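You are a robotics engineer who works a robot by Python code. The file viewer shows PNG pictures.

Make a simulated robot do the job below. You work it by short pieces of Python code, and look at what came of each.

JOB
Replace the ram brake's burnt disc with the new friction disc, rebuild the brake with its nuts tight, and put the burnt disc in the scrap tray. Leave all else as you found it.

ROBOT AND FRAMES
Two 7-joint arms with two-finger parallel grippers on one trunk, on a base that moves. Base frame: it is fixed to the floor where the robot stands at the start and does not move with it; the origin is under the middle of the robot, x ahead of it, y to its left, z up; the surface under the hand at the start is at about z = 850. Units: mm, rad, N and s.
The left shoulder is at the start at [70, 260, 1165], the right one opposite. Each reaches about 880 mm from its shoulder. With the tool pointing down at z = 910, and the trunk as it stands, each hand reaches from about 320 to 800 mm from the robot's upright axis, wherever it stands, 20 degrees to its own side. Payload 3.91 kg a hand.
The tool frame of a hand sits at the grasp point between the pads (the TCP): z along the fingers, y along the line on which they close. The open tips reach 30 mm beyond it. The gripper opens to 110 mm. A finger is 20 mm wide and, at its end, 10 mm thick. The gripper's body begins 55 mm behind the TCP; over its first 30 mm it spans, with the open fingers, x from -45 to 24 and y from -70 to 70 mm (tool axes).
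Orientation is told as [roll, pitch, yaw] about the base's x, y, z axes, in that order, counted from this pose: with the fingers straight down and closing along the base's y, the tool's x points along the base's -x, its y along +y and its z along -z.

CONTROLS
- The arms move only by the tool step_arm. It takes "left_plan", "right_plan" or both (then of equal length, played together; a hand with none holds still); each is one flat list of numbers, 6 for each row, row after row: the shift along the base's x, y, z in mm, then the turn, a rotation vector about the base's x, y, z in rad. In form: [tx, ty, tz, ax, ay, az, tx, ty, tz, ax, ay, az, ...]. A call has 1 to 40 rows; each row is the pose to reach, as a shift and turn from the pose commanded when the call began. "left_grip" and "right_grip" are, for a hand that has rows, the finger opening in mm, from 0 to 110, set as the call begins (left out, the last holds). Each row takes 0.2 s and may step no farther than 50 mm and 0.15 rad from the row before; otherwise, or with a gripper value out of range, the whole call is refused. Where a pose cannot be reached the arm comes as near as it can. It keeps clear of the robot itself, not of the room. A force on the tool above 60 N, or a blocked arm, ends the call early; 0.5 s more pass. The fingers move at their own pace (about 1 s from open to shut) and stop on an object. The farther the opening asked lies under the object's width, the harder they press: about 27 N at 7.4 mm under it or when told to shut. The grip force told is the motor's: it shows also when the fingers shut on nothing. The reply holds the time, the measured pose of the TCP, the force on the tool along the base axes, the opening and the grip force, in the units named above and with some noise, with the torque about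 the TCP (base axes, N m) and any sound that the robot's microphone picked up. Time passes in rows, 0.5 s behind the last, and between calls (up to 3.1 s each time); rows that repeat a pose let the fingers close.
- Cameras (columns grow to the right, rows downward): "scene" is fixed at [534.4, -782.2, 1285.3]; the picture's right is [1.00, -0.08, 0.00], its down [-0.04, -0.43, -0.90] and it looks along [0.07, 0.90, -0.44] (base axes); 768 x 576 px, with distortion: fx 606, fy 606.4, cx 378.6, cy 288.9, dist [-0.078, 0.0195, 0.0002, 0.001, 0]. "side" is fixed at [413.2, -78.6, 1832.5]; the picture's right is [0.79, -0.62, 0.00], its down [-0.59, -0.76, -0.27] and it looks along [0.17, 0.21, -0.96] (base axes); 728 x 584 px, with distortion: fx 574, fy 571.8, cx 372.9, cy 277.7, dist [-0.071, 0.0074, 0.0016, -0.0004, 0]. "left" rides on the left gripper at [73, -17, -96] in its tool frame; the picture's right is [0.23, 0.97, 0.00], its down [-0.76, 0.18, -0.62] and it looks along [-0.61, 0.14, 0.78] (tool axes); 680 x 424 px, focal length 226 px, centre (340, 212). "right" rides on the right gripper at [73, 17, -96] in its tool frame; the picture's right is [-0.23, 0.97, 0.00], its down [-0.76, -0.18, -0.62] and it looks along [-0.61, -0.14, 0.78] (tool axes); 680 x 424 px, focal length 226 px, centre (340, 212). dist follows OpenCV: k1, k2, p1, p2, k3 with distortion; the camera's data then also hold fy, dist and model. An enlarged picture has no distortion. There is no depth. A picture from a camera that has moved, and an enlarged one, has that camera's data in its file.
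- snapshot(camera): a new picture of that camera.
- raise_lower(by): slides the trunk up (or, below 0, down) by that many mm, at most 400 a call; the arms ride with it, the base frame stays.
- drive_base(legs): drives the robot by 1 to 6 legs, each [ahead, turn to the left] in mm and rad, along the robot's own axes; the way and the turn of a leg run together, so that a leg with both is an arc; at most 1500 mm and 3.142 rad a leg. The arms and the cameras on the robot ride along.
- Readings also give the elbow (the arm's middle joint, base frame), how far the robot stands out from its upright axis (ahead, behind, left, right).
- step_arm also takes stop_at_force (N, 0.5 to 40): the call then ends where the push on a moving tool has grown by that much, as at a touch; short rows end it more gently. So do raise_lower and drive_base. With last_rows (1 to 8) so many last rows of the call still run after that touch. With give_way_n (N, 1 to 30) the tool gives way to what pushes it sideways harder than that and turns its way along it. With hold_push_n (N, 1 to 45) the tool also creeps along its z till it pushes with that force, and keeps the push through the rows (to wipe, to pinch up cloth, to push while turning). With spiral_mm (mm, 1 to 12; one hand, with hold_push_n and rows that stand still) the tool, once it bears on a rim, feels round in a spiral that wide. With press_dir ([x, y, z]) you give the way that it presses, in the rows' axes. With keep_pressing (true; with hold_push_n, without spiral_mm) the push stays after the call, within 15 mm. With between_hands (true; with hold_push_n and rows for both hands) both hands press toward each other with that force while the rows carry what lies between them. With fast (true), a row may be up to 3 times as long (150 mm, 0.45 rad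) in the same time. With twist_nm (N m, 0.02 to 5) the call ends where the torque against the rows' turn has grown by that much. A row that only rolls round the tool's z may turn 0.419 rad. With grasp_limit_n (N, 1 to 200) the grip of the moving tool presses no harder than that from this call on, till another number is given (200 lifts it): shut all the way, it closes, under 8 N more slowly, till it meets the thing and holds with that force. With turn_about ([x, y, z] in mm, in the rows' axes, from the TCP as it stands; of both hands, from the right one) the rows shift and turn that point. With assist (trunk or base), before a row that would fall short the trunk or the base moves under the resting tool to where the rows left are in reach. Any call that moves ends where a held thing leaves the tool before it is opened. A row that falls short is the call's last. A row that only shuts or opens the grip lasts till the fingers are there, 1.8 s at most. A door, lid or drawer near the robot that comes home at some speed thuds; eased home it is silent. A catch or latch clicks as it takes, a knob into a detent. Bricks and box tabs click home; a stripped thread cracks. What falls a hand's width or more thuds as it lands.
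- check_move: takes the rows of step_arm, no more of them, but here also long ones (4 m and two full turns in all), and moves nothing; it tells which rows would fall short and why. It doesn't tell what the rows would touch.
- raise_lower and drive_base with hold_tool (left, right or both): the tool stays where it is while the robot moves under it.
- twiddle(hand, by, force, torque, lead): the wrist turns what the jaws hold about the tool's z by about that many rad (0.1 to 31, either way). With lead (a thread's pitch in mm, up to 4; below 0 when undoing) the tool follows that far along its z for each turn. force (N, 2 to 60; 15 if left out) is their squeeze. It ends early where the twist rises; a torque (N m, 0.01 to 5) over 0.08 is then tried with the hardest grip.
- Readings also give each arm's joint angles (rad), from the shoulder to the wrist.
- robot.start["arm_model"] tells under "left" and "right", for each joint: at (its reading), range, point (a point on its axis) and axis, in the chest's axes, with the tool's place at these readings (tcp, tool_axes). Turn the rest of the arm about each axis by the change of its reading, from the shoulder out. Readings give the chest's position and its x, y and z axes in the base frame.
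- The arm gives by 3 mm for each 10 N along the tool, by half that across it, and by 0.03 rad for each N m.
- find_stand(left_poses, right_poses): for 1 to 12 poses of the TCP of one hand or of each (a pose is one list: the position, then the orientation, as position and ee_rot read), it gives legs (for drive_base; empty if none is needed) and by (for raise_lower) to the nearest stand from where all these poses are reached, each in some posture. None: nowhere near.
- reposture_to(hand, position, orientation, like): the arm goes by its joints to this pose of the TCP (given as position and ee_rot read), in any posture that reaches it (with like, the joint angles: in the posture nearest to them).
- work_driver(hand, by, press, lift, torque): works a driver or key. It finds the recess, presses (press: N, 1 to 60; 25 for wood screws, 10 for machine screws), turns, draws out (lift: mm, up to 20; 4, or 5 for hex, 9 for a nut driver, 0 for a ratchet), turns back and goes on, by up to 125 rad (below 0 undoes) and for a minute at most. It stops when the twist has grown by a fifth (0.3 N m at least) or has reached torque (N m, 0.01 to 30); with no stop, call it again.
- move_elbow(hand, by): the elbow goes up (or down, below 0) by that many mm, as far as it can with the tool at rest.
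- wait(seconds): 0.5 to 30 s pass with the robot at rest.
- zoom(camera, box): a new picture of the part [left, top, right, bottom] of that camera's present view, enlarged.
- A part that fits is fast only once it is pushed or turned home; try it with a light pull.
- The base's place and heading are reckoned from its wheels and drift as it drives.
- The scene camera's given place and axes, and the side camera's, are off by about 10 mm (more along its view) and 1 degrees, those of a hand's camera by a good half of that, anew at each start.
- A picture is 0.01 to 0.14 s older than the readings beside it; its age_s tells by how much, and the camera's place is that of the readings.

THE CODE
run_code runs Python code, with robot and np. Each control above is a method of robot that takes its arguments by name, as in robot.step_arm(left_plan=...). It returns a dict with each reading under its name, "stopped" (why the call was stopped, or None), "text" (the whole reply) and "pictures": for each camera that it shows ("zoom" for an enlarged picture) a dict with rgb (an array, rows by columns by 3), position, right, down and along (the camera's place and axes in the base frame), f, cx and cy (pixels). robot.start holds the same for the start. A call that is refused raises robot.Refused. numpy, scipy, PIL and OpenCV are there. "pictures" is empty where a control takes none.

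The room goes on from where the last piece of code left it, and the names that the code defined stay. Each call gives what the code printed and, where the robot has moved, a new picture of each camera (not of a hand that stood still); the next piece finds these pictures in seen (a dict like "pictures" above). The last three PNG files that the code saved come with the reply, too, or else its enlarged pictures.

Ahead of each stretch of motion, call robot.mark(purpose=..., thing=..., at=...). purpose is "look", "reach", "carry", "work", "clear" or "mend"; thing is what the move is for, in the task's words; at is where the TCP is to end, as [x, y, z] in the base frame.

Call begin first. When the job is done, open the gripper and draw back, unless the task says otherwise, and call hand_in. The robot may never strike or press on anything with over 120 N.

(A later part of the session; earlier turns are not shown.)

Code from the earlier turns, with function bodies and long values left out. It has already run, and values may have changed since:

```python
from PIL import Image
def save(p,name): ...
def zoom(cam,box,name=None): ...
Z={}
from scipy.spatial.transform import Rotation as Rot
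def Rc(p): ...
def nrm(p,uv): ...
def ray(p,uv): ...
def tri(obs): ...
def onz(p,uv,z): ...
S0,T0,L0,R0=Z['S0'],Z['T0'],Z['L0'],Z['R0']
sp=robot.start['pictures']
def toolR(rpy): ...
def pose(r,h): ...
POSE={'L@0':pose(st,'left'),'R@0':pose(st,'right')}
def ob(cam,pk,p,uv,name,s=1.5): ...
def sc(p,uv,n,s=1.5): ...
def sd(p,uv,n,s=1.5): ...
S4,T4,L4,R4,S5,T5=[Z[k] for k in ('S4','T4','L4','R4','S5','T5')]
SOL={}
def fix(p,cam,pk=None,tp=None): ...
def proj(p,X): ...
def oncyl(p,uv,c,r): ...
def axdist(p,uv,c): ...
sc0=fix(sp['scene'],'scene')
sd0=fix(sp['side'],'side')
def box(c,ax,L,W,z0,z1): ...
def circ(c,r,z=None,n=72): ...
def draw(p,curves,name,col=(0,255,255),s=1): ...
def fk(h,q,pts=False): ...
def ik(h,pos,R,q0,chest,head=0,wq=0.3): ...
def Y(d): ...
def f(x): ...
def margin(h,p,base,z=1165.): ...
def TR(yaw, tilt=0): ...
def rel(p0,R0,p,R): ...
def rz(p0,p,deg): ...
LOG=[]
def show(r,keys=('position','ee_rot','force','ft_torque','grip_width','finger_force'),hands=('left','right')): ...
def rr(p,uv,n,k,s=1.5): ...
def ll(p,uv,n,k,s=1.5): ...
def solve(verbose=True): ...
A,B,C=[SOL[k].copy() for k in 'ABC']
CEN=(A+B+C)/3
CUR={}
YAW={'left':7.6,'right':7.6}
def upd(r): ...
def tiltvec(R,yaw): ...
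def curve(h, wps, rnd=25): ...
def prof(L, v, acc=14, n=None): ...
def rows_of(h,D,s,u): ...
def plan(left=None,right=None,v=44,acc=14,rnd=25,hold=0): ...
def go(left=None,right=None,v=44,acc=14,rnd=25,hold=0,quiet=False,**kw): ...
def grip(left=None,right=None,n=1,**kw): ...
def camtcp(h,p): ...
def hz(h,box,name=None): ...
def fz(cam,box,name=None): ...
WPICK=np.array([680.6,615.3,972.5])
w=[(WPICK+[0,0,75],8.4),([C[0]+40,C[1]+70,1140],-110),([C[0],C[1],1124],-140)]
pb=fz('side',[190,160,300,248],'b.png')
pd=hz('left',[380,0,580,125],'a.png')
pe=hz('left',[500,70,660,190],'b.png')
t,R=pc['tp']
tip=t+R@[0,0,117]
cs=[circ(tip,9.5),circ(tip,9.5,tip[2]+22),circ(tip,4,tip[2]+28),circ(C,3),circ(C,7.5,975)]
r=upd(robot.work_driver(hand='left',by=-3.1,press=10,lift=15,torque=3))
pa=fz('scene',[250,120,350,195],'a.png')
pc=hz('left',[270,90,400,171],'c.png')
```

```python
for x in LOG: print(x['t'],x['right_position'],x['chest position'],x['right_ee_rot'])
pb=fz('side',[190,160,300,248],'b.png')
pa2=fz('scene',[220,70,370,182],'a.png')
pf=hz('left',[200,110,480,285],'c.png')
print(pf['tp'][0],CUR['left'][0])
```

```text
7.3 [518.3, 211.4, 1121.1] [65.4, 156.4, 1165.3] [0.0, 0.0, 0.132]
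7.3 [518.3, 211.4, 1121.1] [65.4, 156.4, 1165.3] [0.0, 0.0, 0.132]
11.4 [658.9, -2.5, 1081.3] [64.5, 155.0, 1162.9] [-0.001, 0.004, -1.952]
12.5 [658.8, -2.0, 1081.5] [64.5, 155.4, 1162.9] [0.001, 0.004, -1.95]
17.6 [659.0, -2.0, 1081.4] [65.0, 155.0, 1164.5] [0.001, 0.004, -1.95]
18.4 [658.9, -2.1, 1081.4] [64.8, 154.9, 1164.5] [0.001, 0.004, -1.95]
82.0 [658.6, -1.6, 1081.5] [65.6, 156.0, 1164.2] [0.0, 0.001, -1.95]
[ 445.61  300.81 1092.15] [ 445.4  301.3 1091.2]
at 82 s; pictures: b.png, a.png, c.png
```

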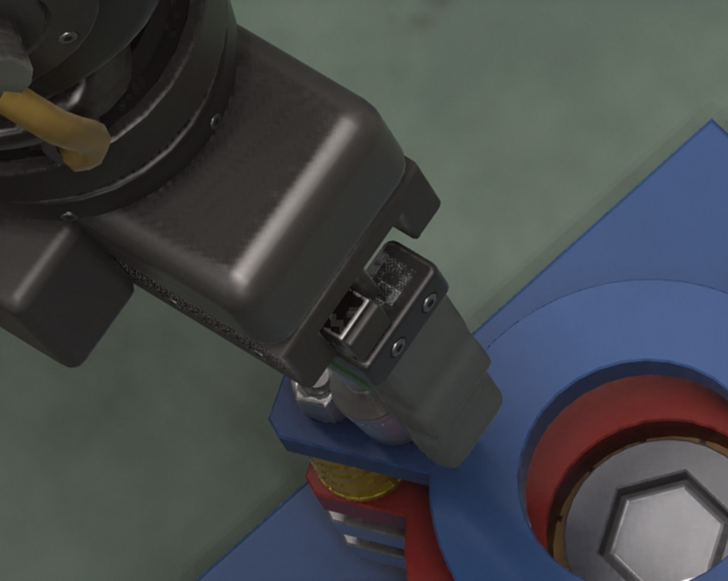

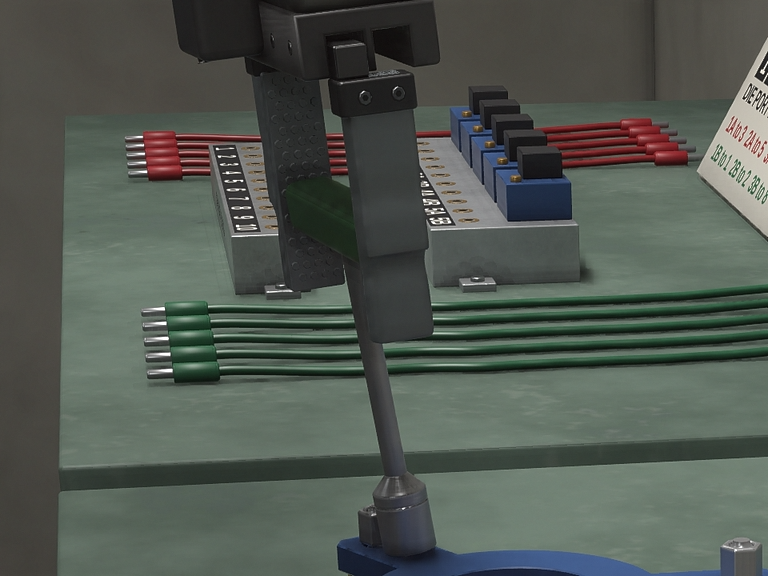

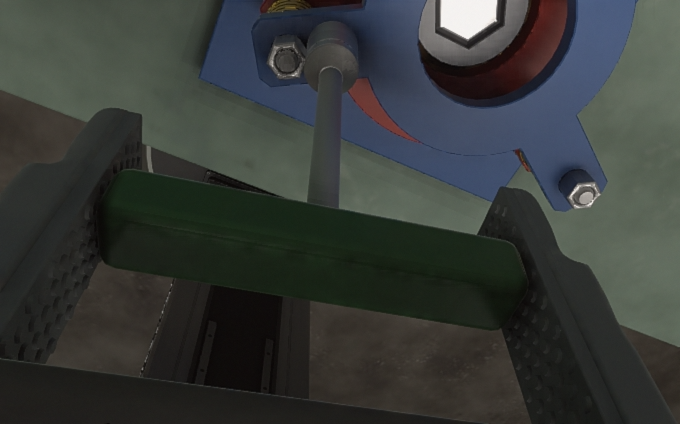

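```python
t,R=pc['tp']
X1,e1=tri([(pa,(381,437)),(pc,(351,198))]);X2,e2=tri([(pa,(358,326)),(pc,(346,272))])
print(X1,e1,R.T@(X1-t));print(X2,e2,R.T@(X2-t))
print('nut C seen',onz(pc,(251,241),989.1),onz(pf,(286,60),989.1),'A',onz(pf,(586,198),989.1))
def hexfit(p,uvs,z):
    P=np.array([onz(p,uv,z) for uv in uvs]);c=P.mean(0);d=P-c
    a=np.angle(np.exp(6j*np.arctan2(d[:,1],d[:,0])).sum())/6
    return c,round(float(np.degrees(a)%60),1),round(float(np.linalg.norm(d,axis=1).mean()),2)
print('nut C',hexfit(pc,[(224,205),(267,198),(293,232),(279,269),(234,276),(208,240)],986))
r12=fix(Z['R12'],'right','R@1');r10=fix(Z['R10'],'right','R@1');t0=fix(T0,'side')
print('nut A',hexfit(r12,[(82,89),(121,99),(136,145),(109,179),(71,168),(56,124)],986))
print('nut C before',hexfit(r10,[(489,43),(509,55),(506,82),(487,93),(468,78),(471,53)],986))
print('nut B',hexfit(pd,[(340,266),(366,274),(361,302),(333,323),(311,314),(314,288)],986))
print('top hub',hexfit(r12,[(492,125),(540,189),(509,269),(436,288),(389,228),(415,148)],932))
print('shaft',hexfit(r12,[(485,138),(526,193),(501,257),(441,273),(401,224),(423,156)],928))
print('shaft',hexfit(pc,[(651,41),(585,77),(581,164),(643,194),(709,158),(715,72)],928))
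t4=fix(T4,'side');print('new hub',hexfit(t4,[(371,215),(418,256),(406,312),(349,327),(303,287),(314,231)],886.5))
print([onz(t0,uv,986) for uv in [(441,101),(444,85),(459,80),(471,91),(468,107),(452,112)]])
```

```text
[462.46 304.32 977.  ] [0.2, 0.2] [  8.87   0.75 116.09]
[ 458.24  303.25 1004.17] [0.5, 0.5] [ 6.46  0.72 88.67]
nut C seen [449.66 316.62 989.1 ] [450.48 317.37 989.1 ] A [469.71 179.07 989.1 ]
nut C (array([449.37, 316.63, 986.  ]), 9.3, 7.18)
nut A (array([471.52, 181.01, 986.  ]), 10.2, 7.53)
nut C before (array([451.  , 318.64, 986.  ]), 59.0, 7.76)
nut B (array([579.37, 265.26, 986.  ]), 6.5, 7.25)
top hub (array([500.92, 255.64, 932.  ]), 38.4, 17.99)
shaft (array([501.34, 255.98, 928.  ]), 38.5, 15.08)
shaft (array([499.63, 252.8 , 928.  ]), 36.6, 15.69)
new hub (array([725.3 ,  35.66, 886.5 ]), 38.9, 18.09)
[array([573.26, 269.88, 986.  ]), array([578.84, 275.35, 986.  ]), array([585.58, 273.29, 986.  ]), array([586.72, 265.75, 986.  ]), array([581.13, 260.3 , 986.  ]), array([574.06, 262.64, 986.  ])]
at 82 s; pictures: none, as the robot has not moved
```

```python
WT=np.array([8.8,0.7,116.3]);WA=np.array([8.8,0,116.3]);WA/=np.linalg.norm(WA)
def wpose(P,yaw):
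    Q=Rot.align_vectors([[0,0,1.]],[WA])[0].as_matrix()
    R=Y(yaw)@Q
    return (np.array(P,float)-R@WT,yaw,tiltvec(R,yaw))
robot.mark(purpose='mend',thing='T-handle wrench back over the nut',at=list(wpose([C[0],C[1],993],-159)[0]))
t,R=CUR['left']
w=[(t+[0,-1,24],YAW['left'],tiltvec(R,YAW['left'])),wpose([C[0],C[1],1000],-171.6),wpose([C[0],C[1],993],-171.6)]
r=go(left=w,rnd=5,acc=6,hold=1);print(w[-1])
pa=fz('scene',[250,120,350,195],'a.png');pb=fz('side',[190,160,300,248],'b.png');pc=hz('left',[270,90,400,171],'c.png')
```

```text
t 84.6 stopped: None
  left [452.5, 319.7, 1110.4] [-0.007, -0.077, -2.998] [-0.8, -0.1, -1.6] [-0.04, -0.02, 0.0] 91.5 27.2 j7 0.218
  > left joints allow a turn about the tool's z of: [3.316, -2.793]
(array([ 450.87,  318.88, 1109.63]), -171.6, array([-0.01,  0.07,  0.  ]))
at 85 s; pictures: scene, left, side, a.png, b.png, c.png
```

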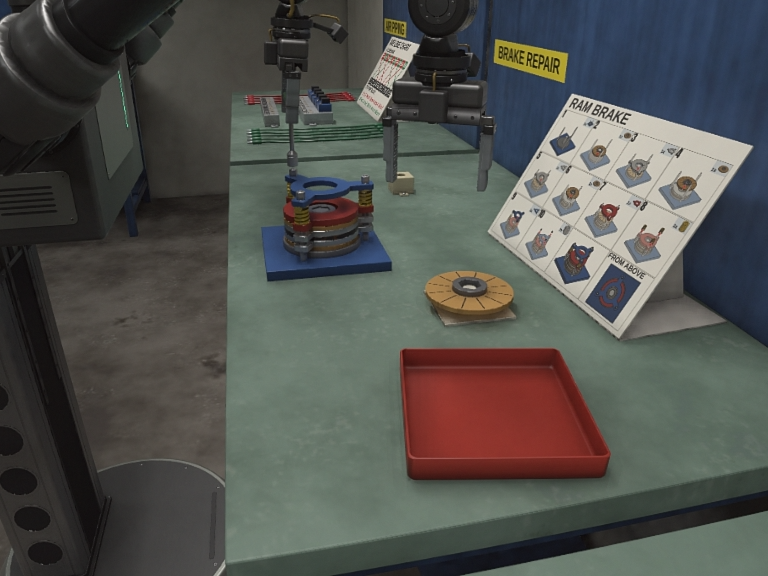

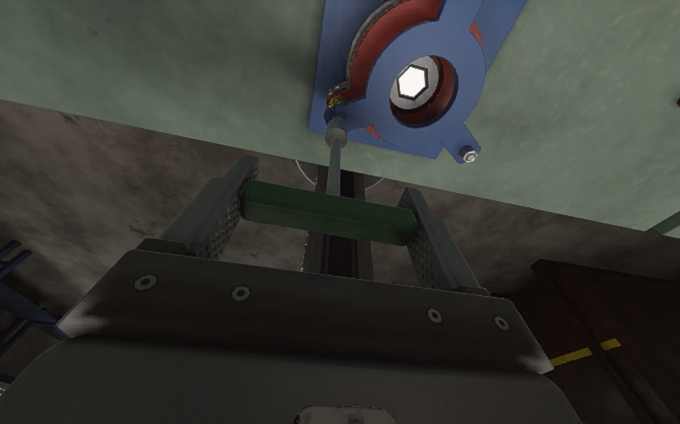

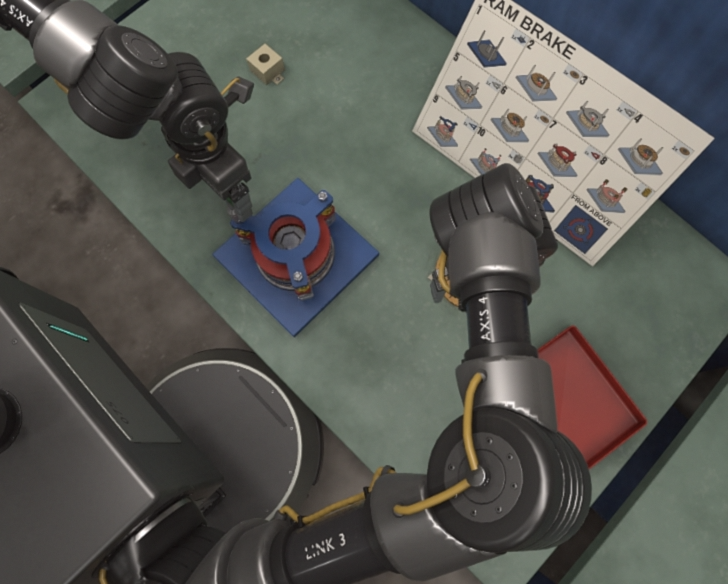

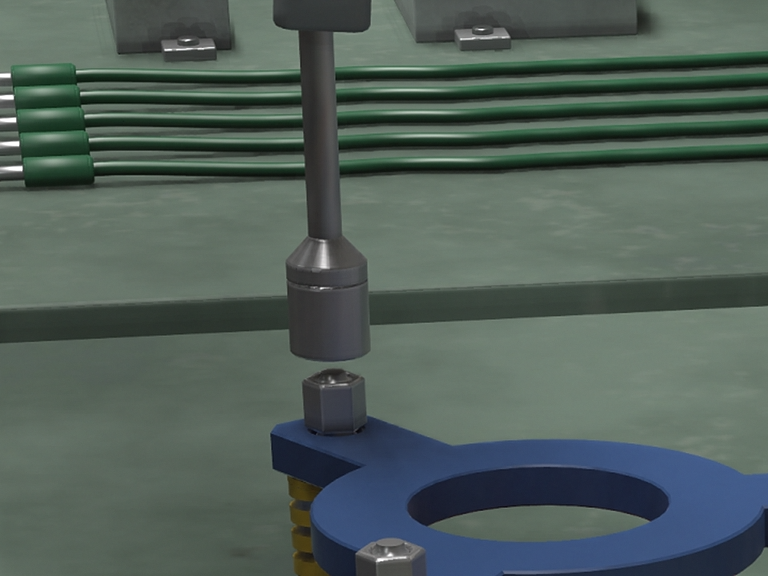

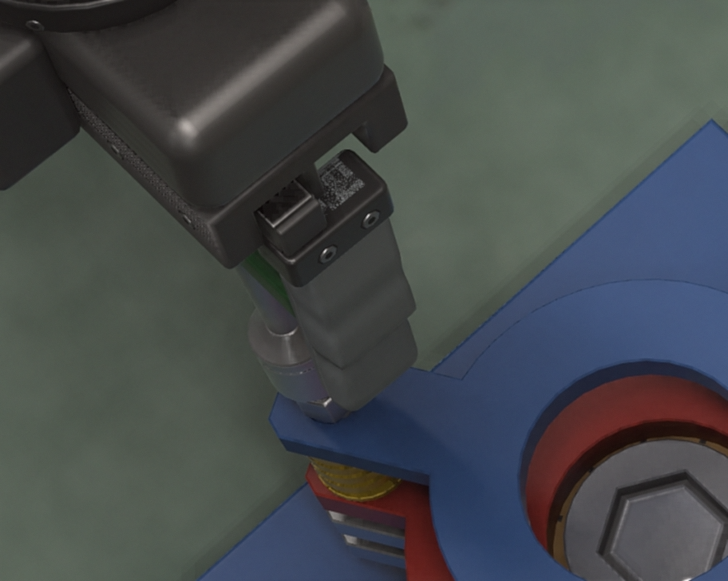

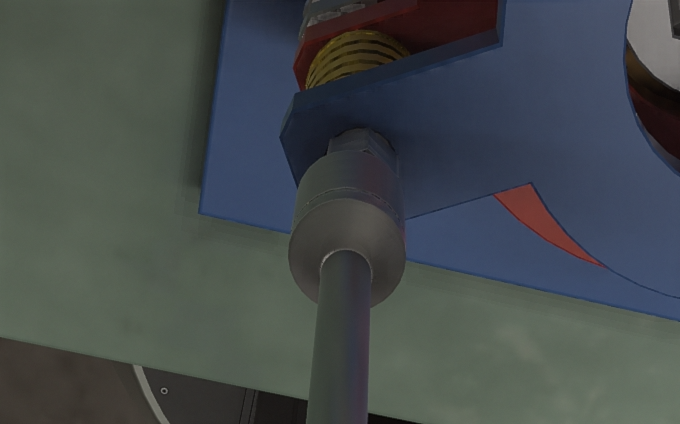

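```python
t,R=CUR['left'];print('tip by reading',t+R@WT, 'cam-derived',camtcp('left',pc['raw'])[0])
print('tip by vision',tri([(pa,(330,351)),(pc,(351,198))]),tri([(pa,(325,235)),(pb,(281,322)),(pc,(346,272))]))
def hexa(c,r,a0,z):
    a=np.radians(a0+60*np.arange(7));return np.c_[c[0]+r*np.cos(a),c[1]+r*np.sin(a),np.full(7,z)]
def ear(c,ang,z,w=13,L=94,ch=5,r0=52):
    u=np.array([np.cos(np.radians(ang)),np.sin(np.radians(ang)),0]);v=np.array([-u[1],u[0],0]);c=np.array([c[0],c[1],z]);x0=np.sqrt(r0*r0-w*w)
    return np.array([c+u*a+v*b for a,b in [(x0,-w),(L-ch,-w),(L,-w+ch),(L,w-ch),(L-ch,w),(x0,w)]])
ANG={k:np.degrees(np.arctan2(*(SOL[k]-CEN)[1::-1])) for k in 'ABC'};print(ANG)
def spider(c=CEN,z=975,da=0): return [ear(c,ANG[k]+da,z) for k in 'ABC']+[circ(c,52,z),circ(c,30,z)]
cs=spider()+[hexa(C,7.5,8.4,975)]
draw(pc,cs,'c.png');draw(r10,spider(),'b.png');draw(pa,cs+[circ(C,9.7,993)],'a.png')
```

```text
tip by reading [452.31 319.79 993.77] cam-derived [ 449.92  319.03 1109.99]
tip by vision (array([450.77, 319.39, 993.8 ]), [0.1, 0.1]) (array([ 450.64,  319.54, 1021.81]), [0.4, 0.4, 0.2])
{'A': np.float64(-111.7132545840011), 'B': np.float64(8.308896087110183), 'C': np.float64(128.26414647326692)}
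at 85 s; pictures: c.png, b.png, a.png
```

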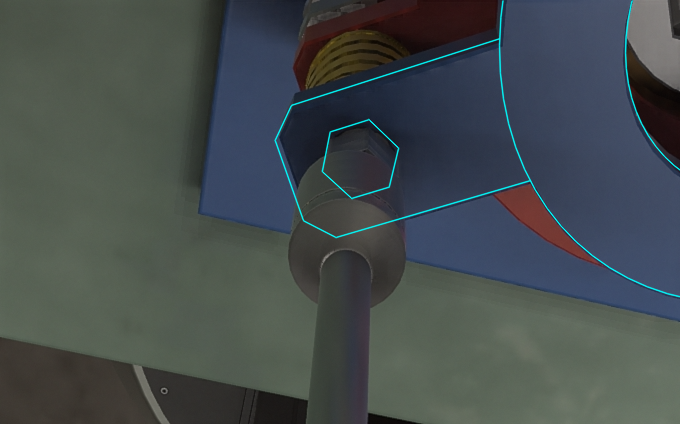

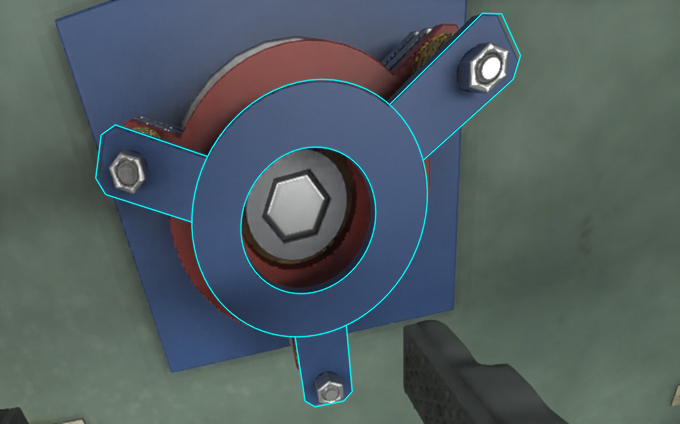

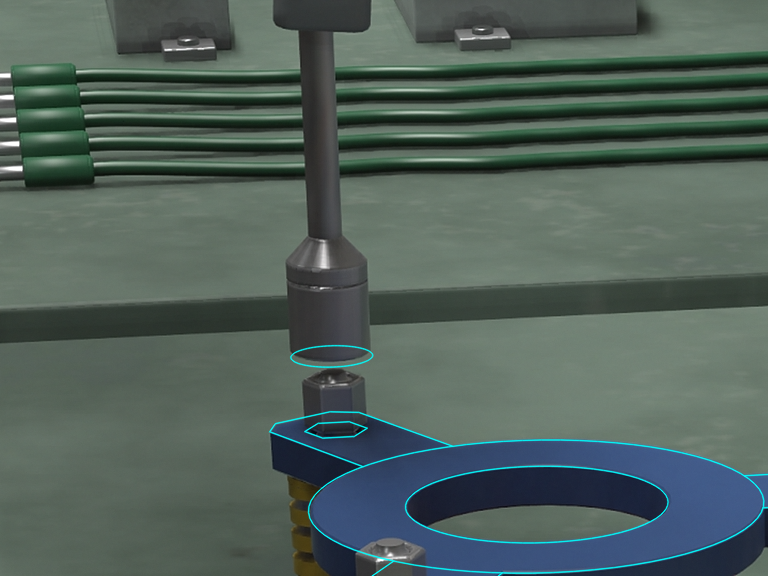

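```python
def relmove(h,shifts,quiet=False,**kw):
    rows=[]
    for s_ in shifts: rows+=[float(x) for x in (list(s_)+[0,0,0])[:6]]
    r=upd(robot.step_arm(**{h+'_plan':rows},**kw))
    if not quiet: show(r,hands=[h])
    return r
robot.mark(purpose='work',thing='nut',at=[C[0],C[1],1093])
r=relmove('left',[(.4,-1.4,-2)]+[(.4,-1.4,-z) for z in (4,6,8,10,12,14,16,17.5)],stop_at_force=4)
pa=fz('scene',[250,120,350,195],'a.png');pc=hz('left',[270,90,400,171],'c.png')
```

```text
t 86.7 stopped: None
  left [452.9, 317.7, 1092.0] [-0.009, -0.079, -2.998] [-1.7, 0.0, -1.9] [-0.01, 0.15, 0.0] 91.5 26.9 j7 0.237
  > left joints allow a turn about the tool's z of: [3.316, -2.793]
at 87 s; pictures: scene, left, side, a.png, c.png
```

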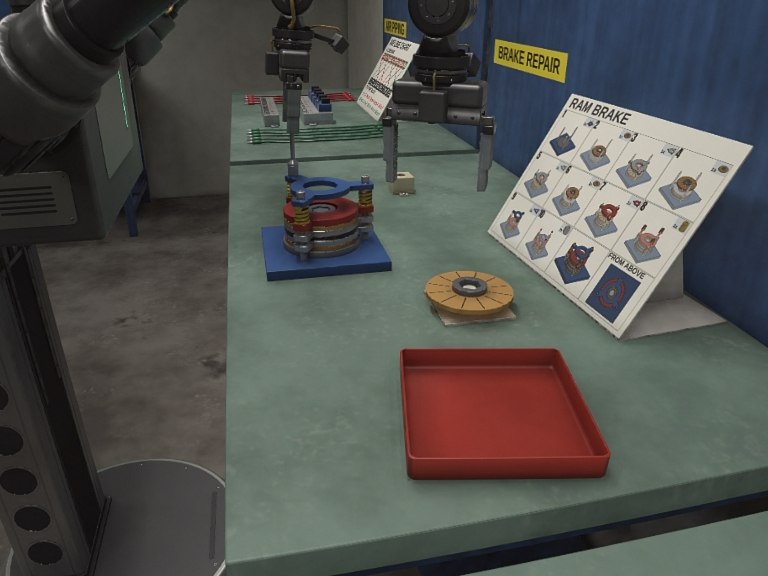

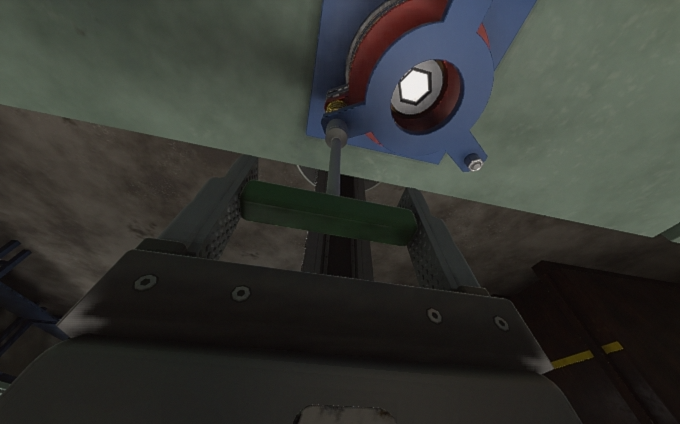

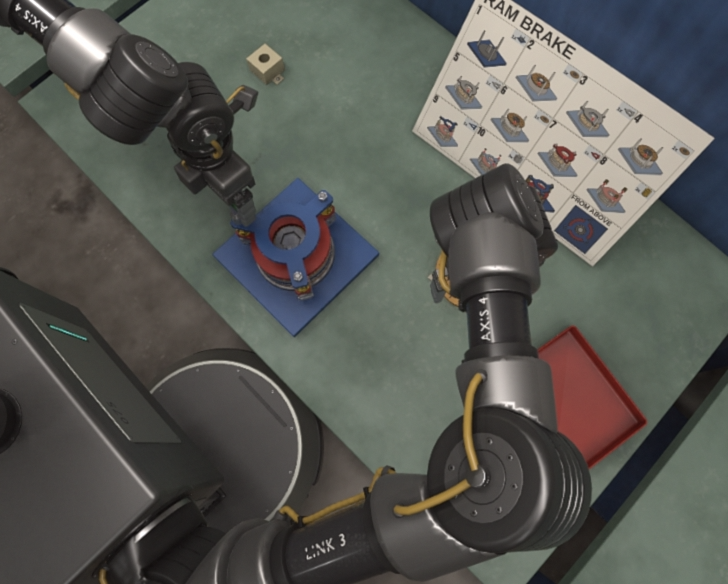

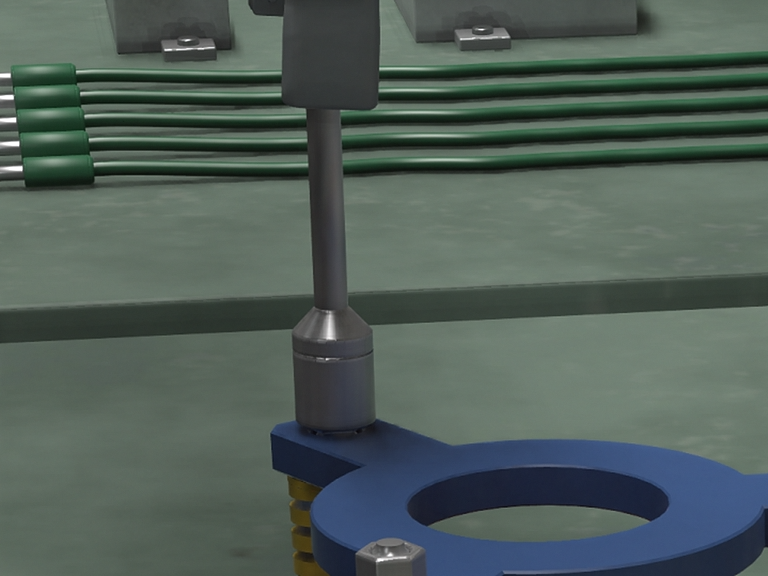

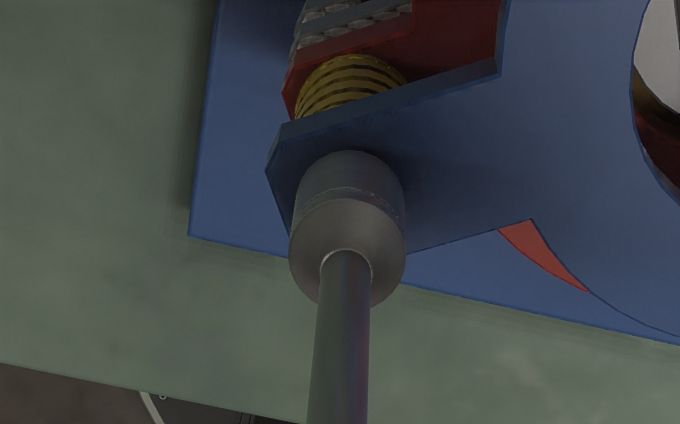

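```python
t,R=CUR['left'];tv=-tiltvec(R,YAW['left']);print(tv)
r=relmove('left',[(-.4*u,0,0,tv[0]*u,tv[1]*u,0) for u in (.3,.65,1)])
for i in range(5):
    r=relmove('left',[(0,0,0,0,0,.05)],quiet=True);print(r['left_position'],r['left_ee_rot'],r['left_force'],r['left_ft_torque'],r['left_grip_width'],r['stopped'])
    if abs(r['left_ft_torque'][2])>1.6: break
pa=fz('scene',[250,120,350,195],'a.png');pc=hz('left',[200,110,480,285],'c.png')
```

```text
[ 0.   -0.08  0.  ]
t 87.8 stopped: None
  left [451.0, 319.3, 1092.2] [0.006, -0.003, -2.994] [-2.3, 0.2, -2.3] [0.01, 0.25, 0.0] 91.5 27.2 j7 0.291
  > left joints allow a turn about the tool's z of: [3.316, -2.618]
[450.7, 317.0, 1092.5] [-0.006, -0.001, -2.951] [-2.1, 2.1, 0.2] [0.19, 0.27, -0.03] 91.5 None
[450.8, 318.3, 1093.1] [0.002, 0.004, -2.919] [-3.8, 0.3, -0.6] [0.23, 0.13, -0.66] 91.5 None
[450.7, 317.8, 1093.1] [-0.001, 0.003, -2.875] [-4.4, 2.7, 0.3] [0.1, -0.06, -0.83] 91.5 None
[450.7, 317.8, 1093.1] [-0.003, 0.004, -2.827] [-3.3, 1.2, -0.4] [0.28, 0.0, -0.78] 91.5 None
[450.7, 318.0, 1093.2] [0.0, 0.005, -2.773] [-2.6, 1.0, -1.5] [0.24, 0.04, -0.74] 91.5 None
at 90 s; pictures: scene, left, side, a.png, c.png
```

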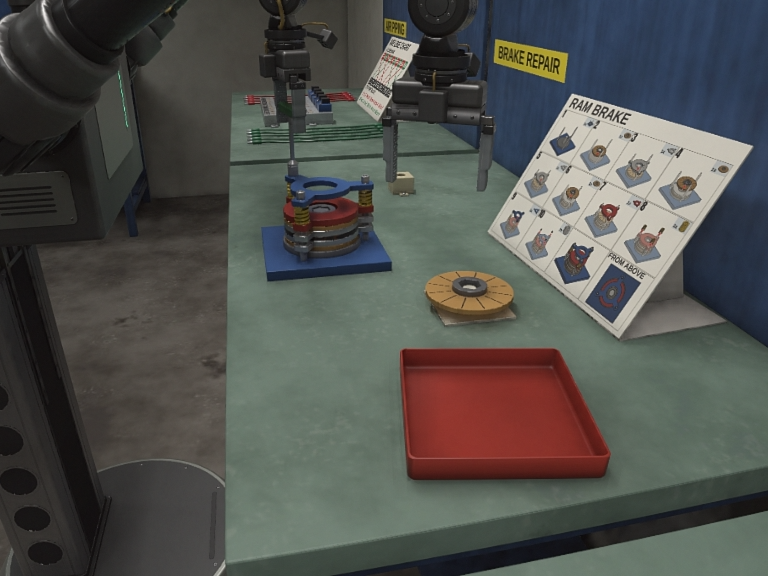

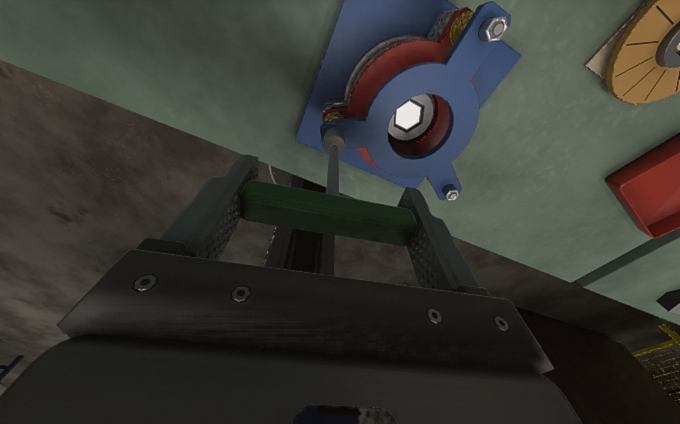

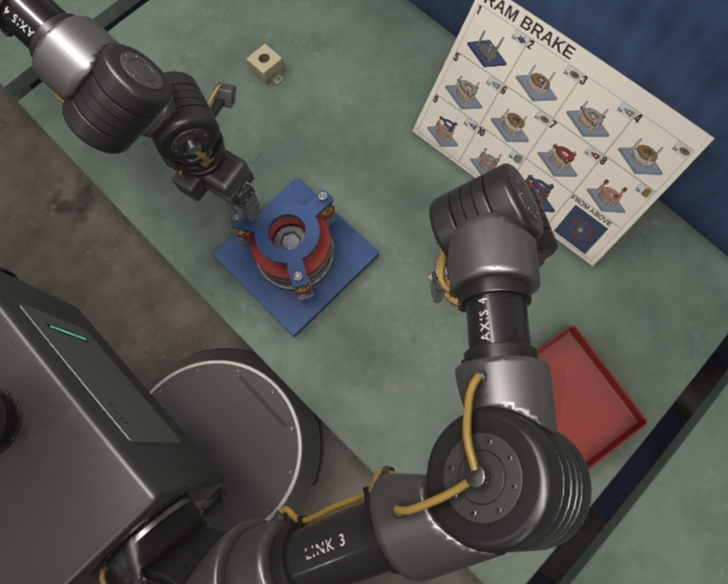

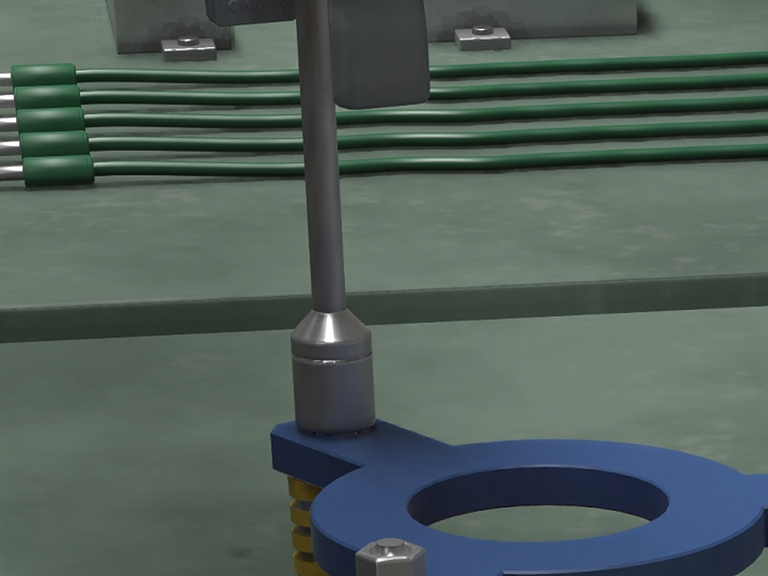

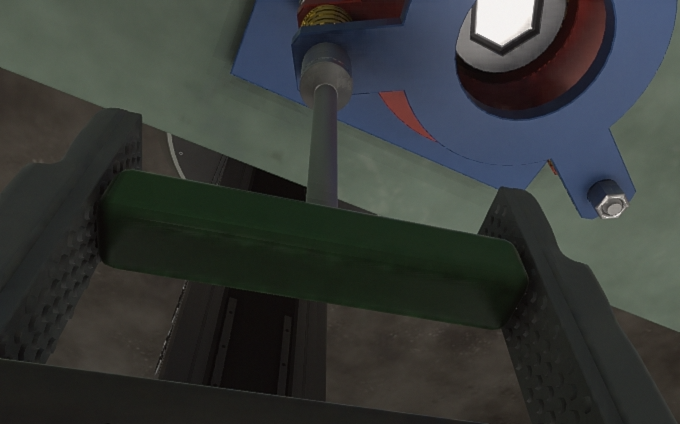

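```python
def roll(h,ang,dz=0,step=.3,first=(.1,.2),**kw):
    n=1
    while True:
        w=np.array([min(step,.1*(i+1),.14*(n-i)) for i in range(n)])
        if w.sum()>=abs(ang): break
        n+=1
    u=np.cumsum(w)/w.sum()
    return relmove(h,[(0,0,dz*x,0,0,ang*x) for x in u],**kw)
r=roll('left',np.radians(-48.6-YAW['left']),dz=.3,twist_nm=1.5)
print(YAW)
```

```text
t 92.5 stopped: None
  left [450.8, 318.4, 1094.1] [0.001, 0.003, -0.824] [-1.0, 1.0, -1.0] [-0.02, 0.08, -0.03] 91.5 26.8 j7 2.461
  > left joints allow a turn about the tool's z of: [5.411, -0.524]
{'left': np.float64(-47.211722318779834), 'right': np.float64(-111.61217849148436)}
at 93 s; pictures: scene, left, side
```

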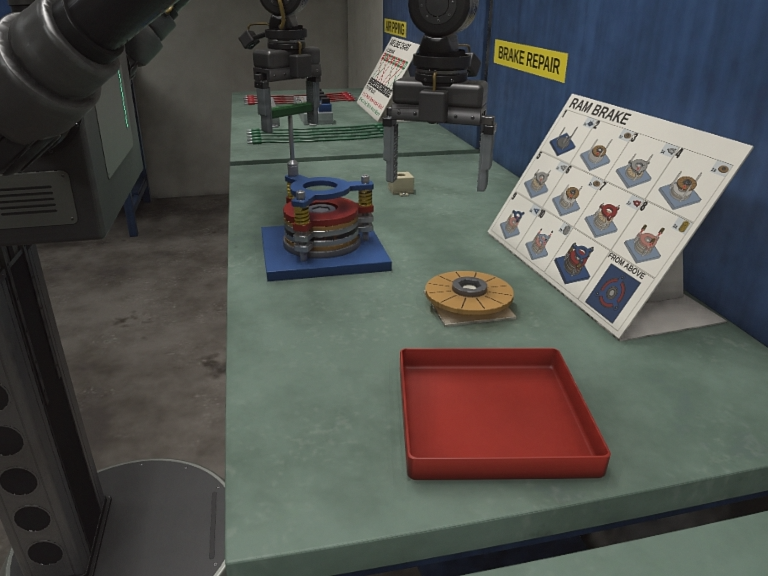

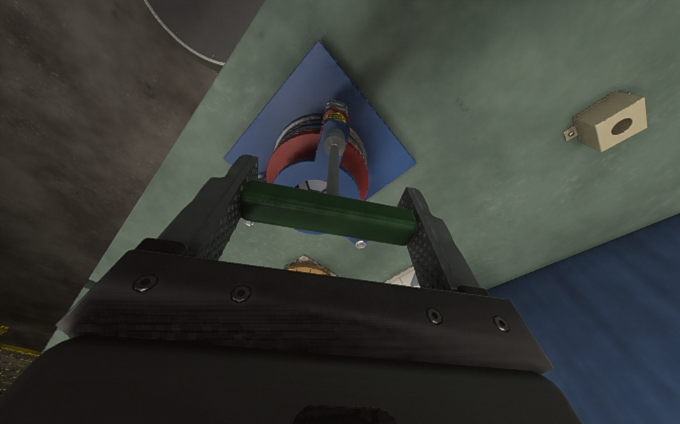

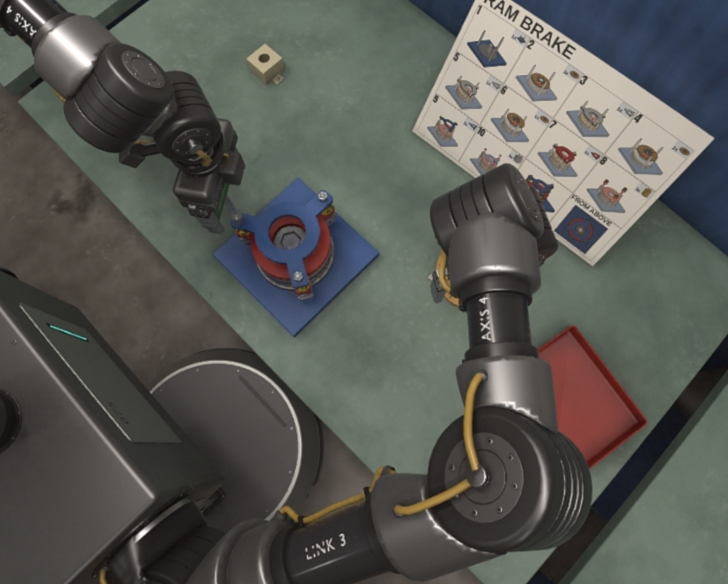

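```python
robot.mark(purpose='carry',thing='T-handle wrench to next nut',at=[A[0],A[1],1110.5])
t,R=CUR['left']
r=go(left=[(t+[0,0,32],YAW['left']),([A[0],A[1]+.7,1124],-171.6),([A[0],A[1]+.7,1110.5],-171.6)],rnd=12,hold=1)
def look(P,names=('a.png','b.png','c.png'),h='left',w=(100,110,130),cs=None):
    out=[]
    for cam,ww,nm,asp in (('scene',w[0],names[0],.75),('side',w[1],names[1],.8),(h,w[2],names[2],.6235)):
        if cam in('scene','side'): p0=sc0 if cam=='scene' else sd0
        else: p0=fix(robot.start['pictures'][cam],cam,tp=CUR[cam])
        u,v=proj(p0,P)[0];W,H=p0['rgb'].shape[1],p0['rgb'].shape[0]
        x0=int(np.clip(u-ww/2,0,W-ww));y0=int(np.clip(v-ww*asp/2,0,H-ww*asp-1));bx=[x0,y0,x0+ww,y0+int(round(ww*asp))]
        p=fz(cam,bx) if cam in('scene','side') else hz(cam,bx)
        if nm: draw(p,cs or [],nm)
        out.append(p)
    return out
sc0=fix(sp['scene'],'scene');sd0=fix(sp['side'],'side')
def sock(P,z): return [circ(P,9.7,z),circ(P,9.7,z+22)]
pa,pb,pc=look([A[0],A[1],995],cs=spider()+sock(A,993.5))
print(pc['tp'][0])
```

```text
t 96.9 stopped: None
  left [471.4, 182.2, 1109.7] [0.002, -0.004, -2.997] [-0.1, -0.3, -0.9] [0.01, -0.01, 0.03] 91.5 27.4 j7 0.408
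  > left joints allow a turn about the tool's z of: [3.665, -2.618]
[ 471.05  181.36 1110.53]
at 97 s; pictures: scene, left, side, a.png, b.png, c.png
```

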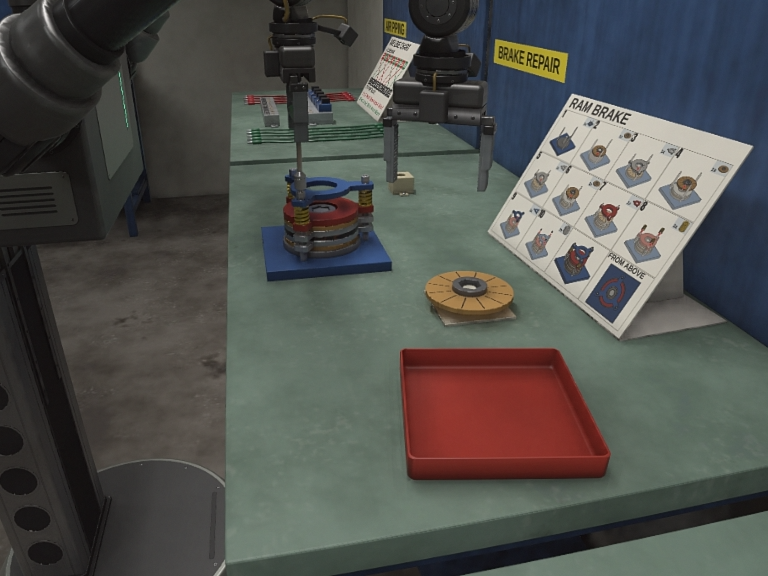

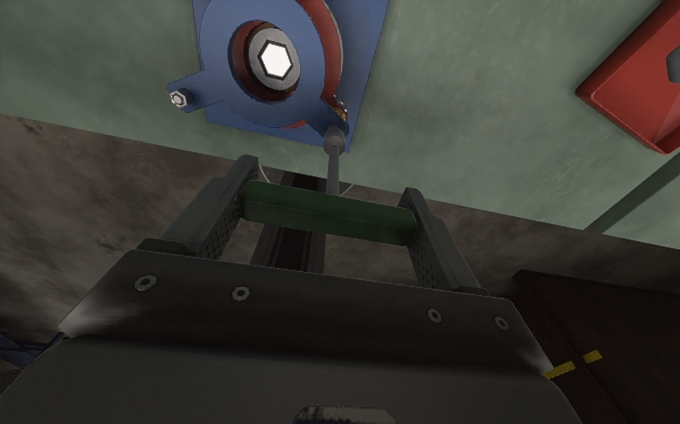

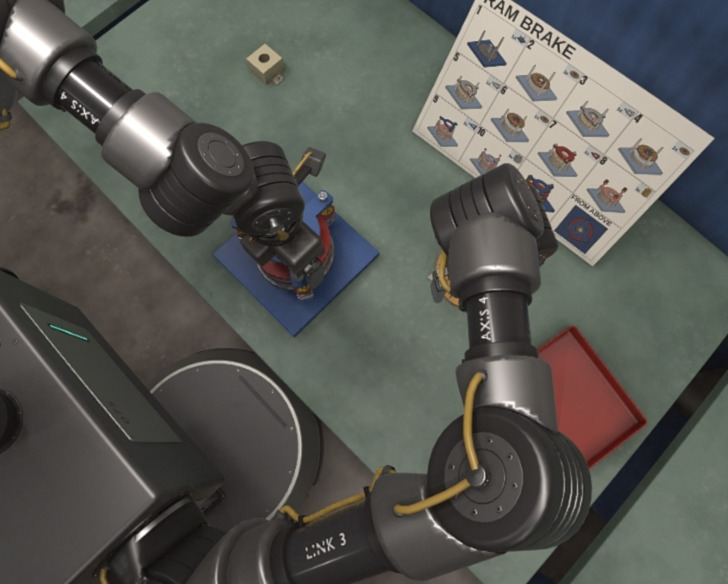

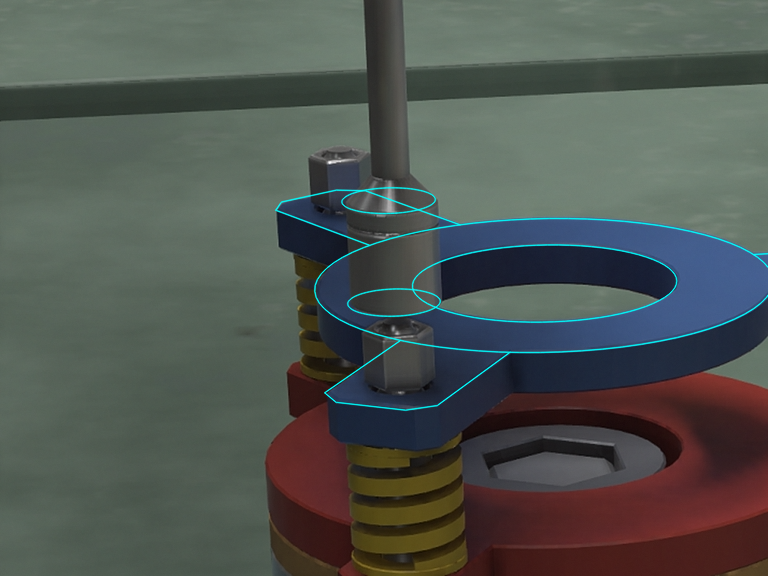

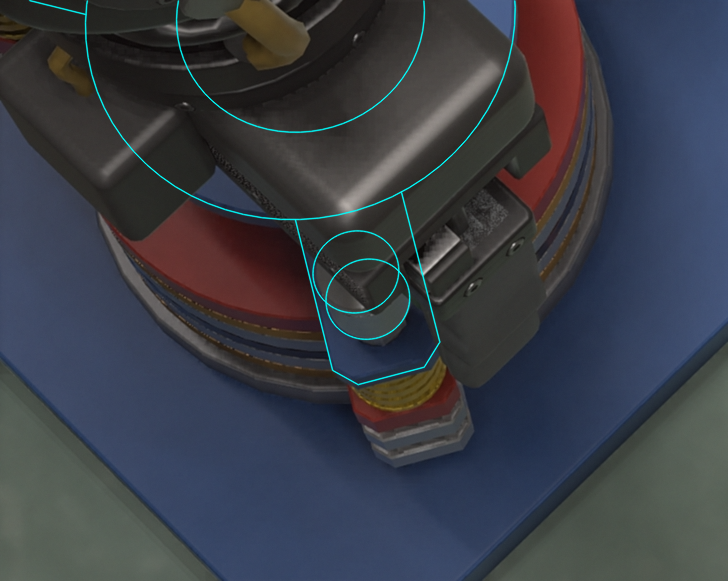

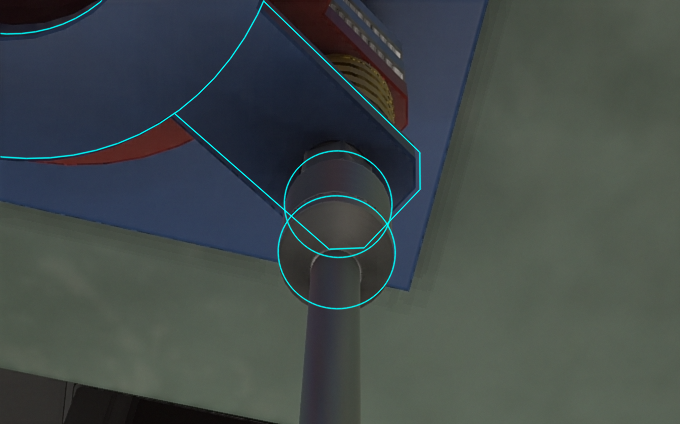

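```python
robot.mark(purpose='work',thing='nut',at=[A[0],A[1],1093])
def seat(dx,dy,depth=17,f=4):
    z0=CUR['left'][0][2]
    r=relmove('left',[(dx,dy,-z) for z in np.linspace(2,depth,7)],stop_at_force=f)
    return r
r=seat(-.2,.3)
if r['stopped'] is None:
    r=roll('left',np.radians(123),dz=.4,twist_nm=1.6)
print(YAW)
```

```text
t 98.2 stopped: stopped in row 4 (left hand): the force on the tool changed by as much as was asked; the commanded pose now lies on the row's line, as far along as the tool got
  left [470.4, 180.5, 1103.9] [0.002, -0.004, -2.997] [0.1, 0.6, 0.9] [0.01, 0.03, 0.02] 91.5 26.8 j7 0.414
  > left joints allow a turn about the tool's z of: [3.665, -2.618]
  > stopped in row 4 (left hand): the force on the tool changed by as much as was asked; the commanded pose now lies on the row's line, as far along as the tool got
{'left': np.float64(-171.71545120070772), 'right': np.float64(-111.61217849148436)}
at 98 s; pictures: scene, left, side
```

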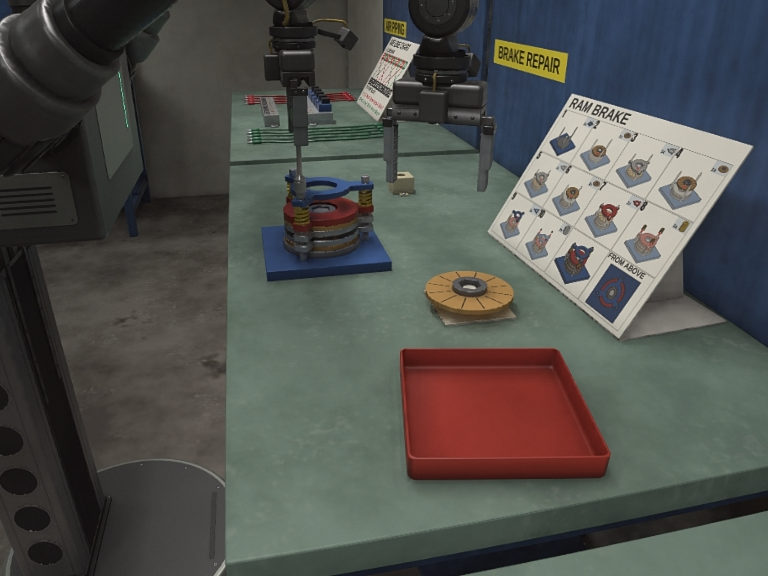

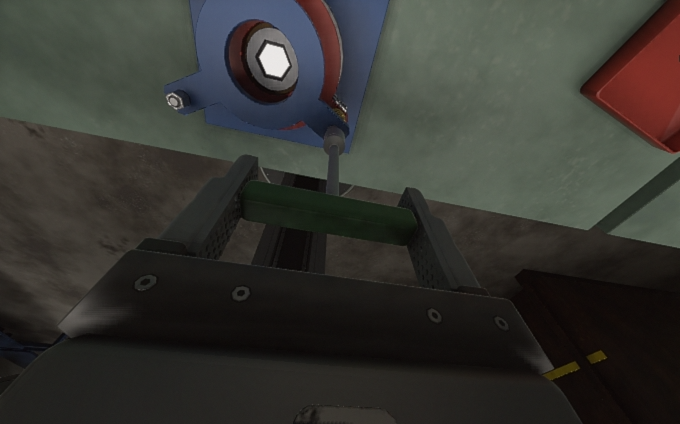

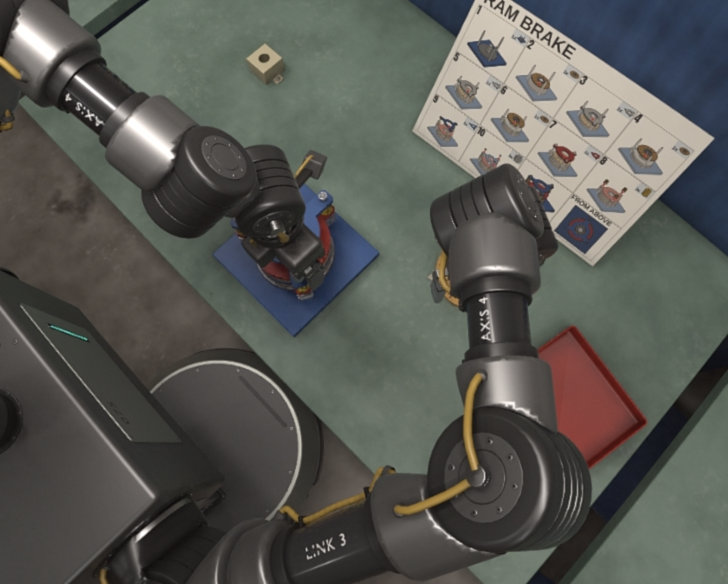

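```python
def ear(c,ang,z,w=13,L=93,ch=5,r0=52):
    u=np.array([np.cos(np.radians(ang)),np.sin(np.radians(ang)),0]);v=np.array([-u[1],u[0],0]);c=np.array([c[0],c[1],z]);x0=np.sqrt(r0*r0-w*w)
    return np.array([c+u*a+v*b for a,b in [(x0,-w),(L-ch,-w),(L,-w+ch),(L,w-ch),(L-ch,w),(x0,w)]])
pa,pb,pc=look([A[0],A[1],990],cs=spider()+sock(A,987)+[hexa(A,7.5,8.4,975)],w=(70,80,80))
print(pc['tp'][0],camtcp('left',pc['raw'])[0])
im=np.asarray(pc['rgb']).astype(float);Image.fromarray(np.clip(im*2.2,0,255).astype(np.uint8)).save('b.png')
```

```text
[ 470.66  179.38 1104.59] [ 470.92  178.27 1105.28]
at 98 s; pictures: a.png, c.png, b.png
```

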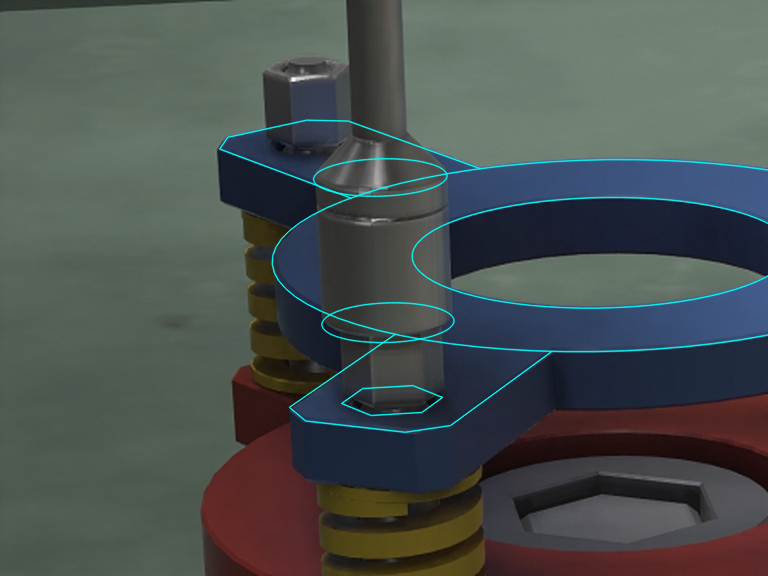

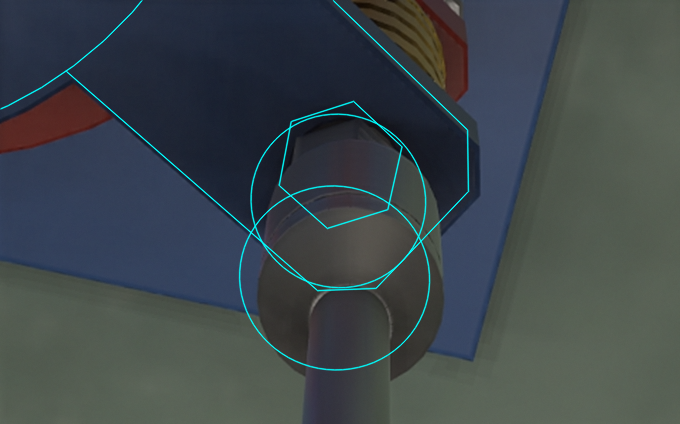

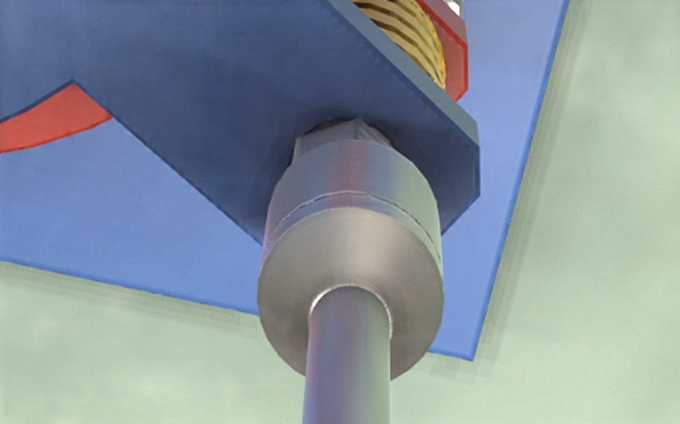

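```python
r=relmove('left',[(.6,.3,z) for z in (.8,.8,.8,0,-1,-2.5,-5,-8,-11.3)],stop_at_force=4)
if r['stopped'] is None:
    r=roll('left',np.radians(123),dz=.4,twist_nm=1.6)
print(YAW)
```

```text
t 100.2 stopped: stopped in row 8 (left hand): the force on the tool changed by as much as was asked; the commanded pose now lies on the row's line, as far along as the tool got
  left [472.8, 182.4, 1104.7] [0.002, -0.003, -2.997] [0.7, 0.0, 0.3] [0.03, -0.05, 0.02] 91.5 27.0 j7 0.407
  > left joints allow a turn about the tool's z of: [3.665, -2.618]
  > stopped in row 8 (left hand): the force on the tool changed by as much as was asked; the commanded pose now lies on the row's line, as far along as the tool got
{'left': np.float64(-171.71545120070772), 'right': np.float64(-111.61217849148436)}
at 100 s; pictures: scene, side
```

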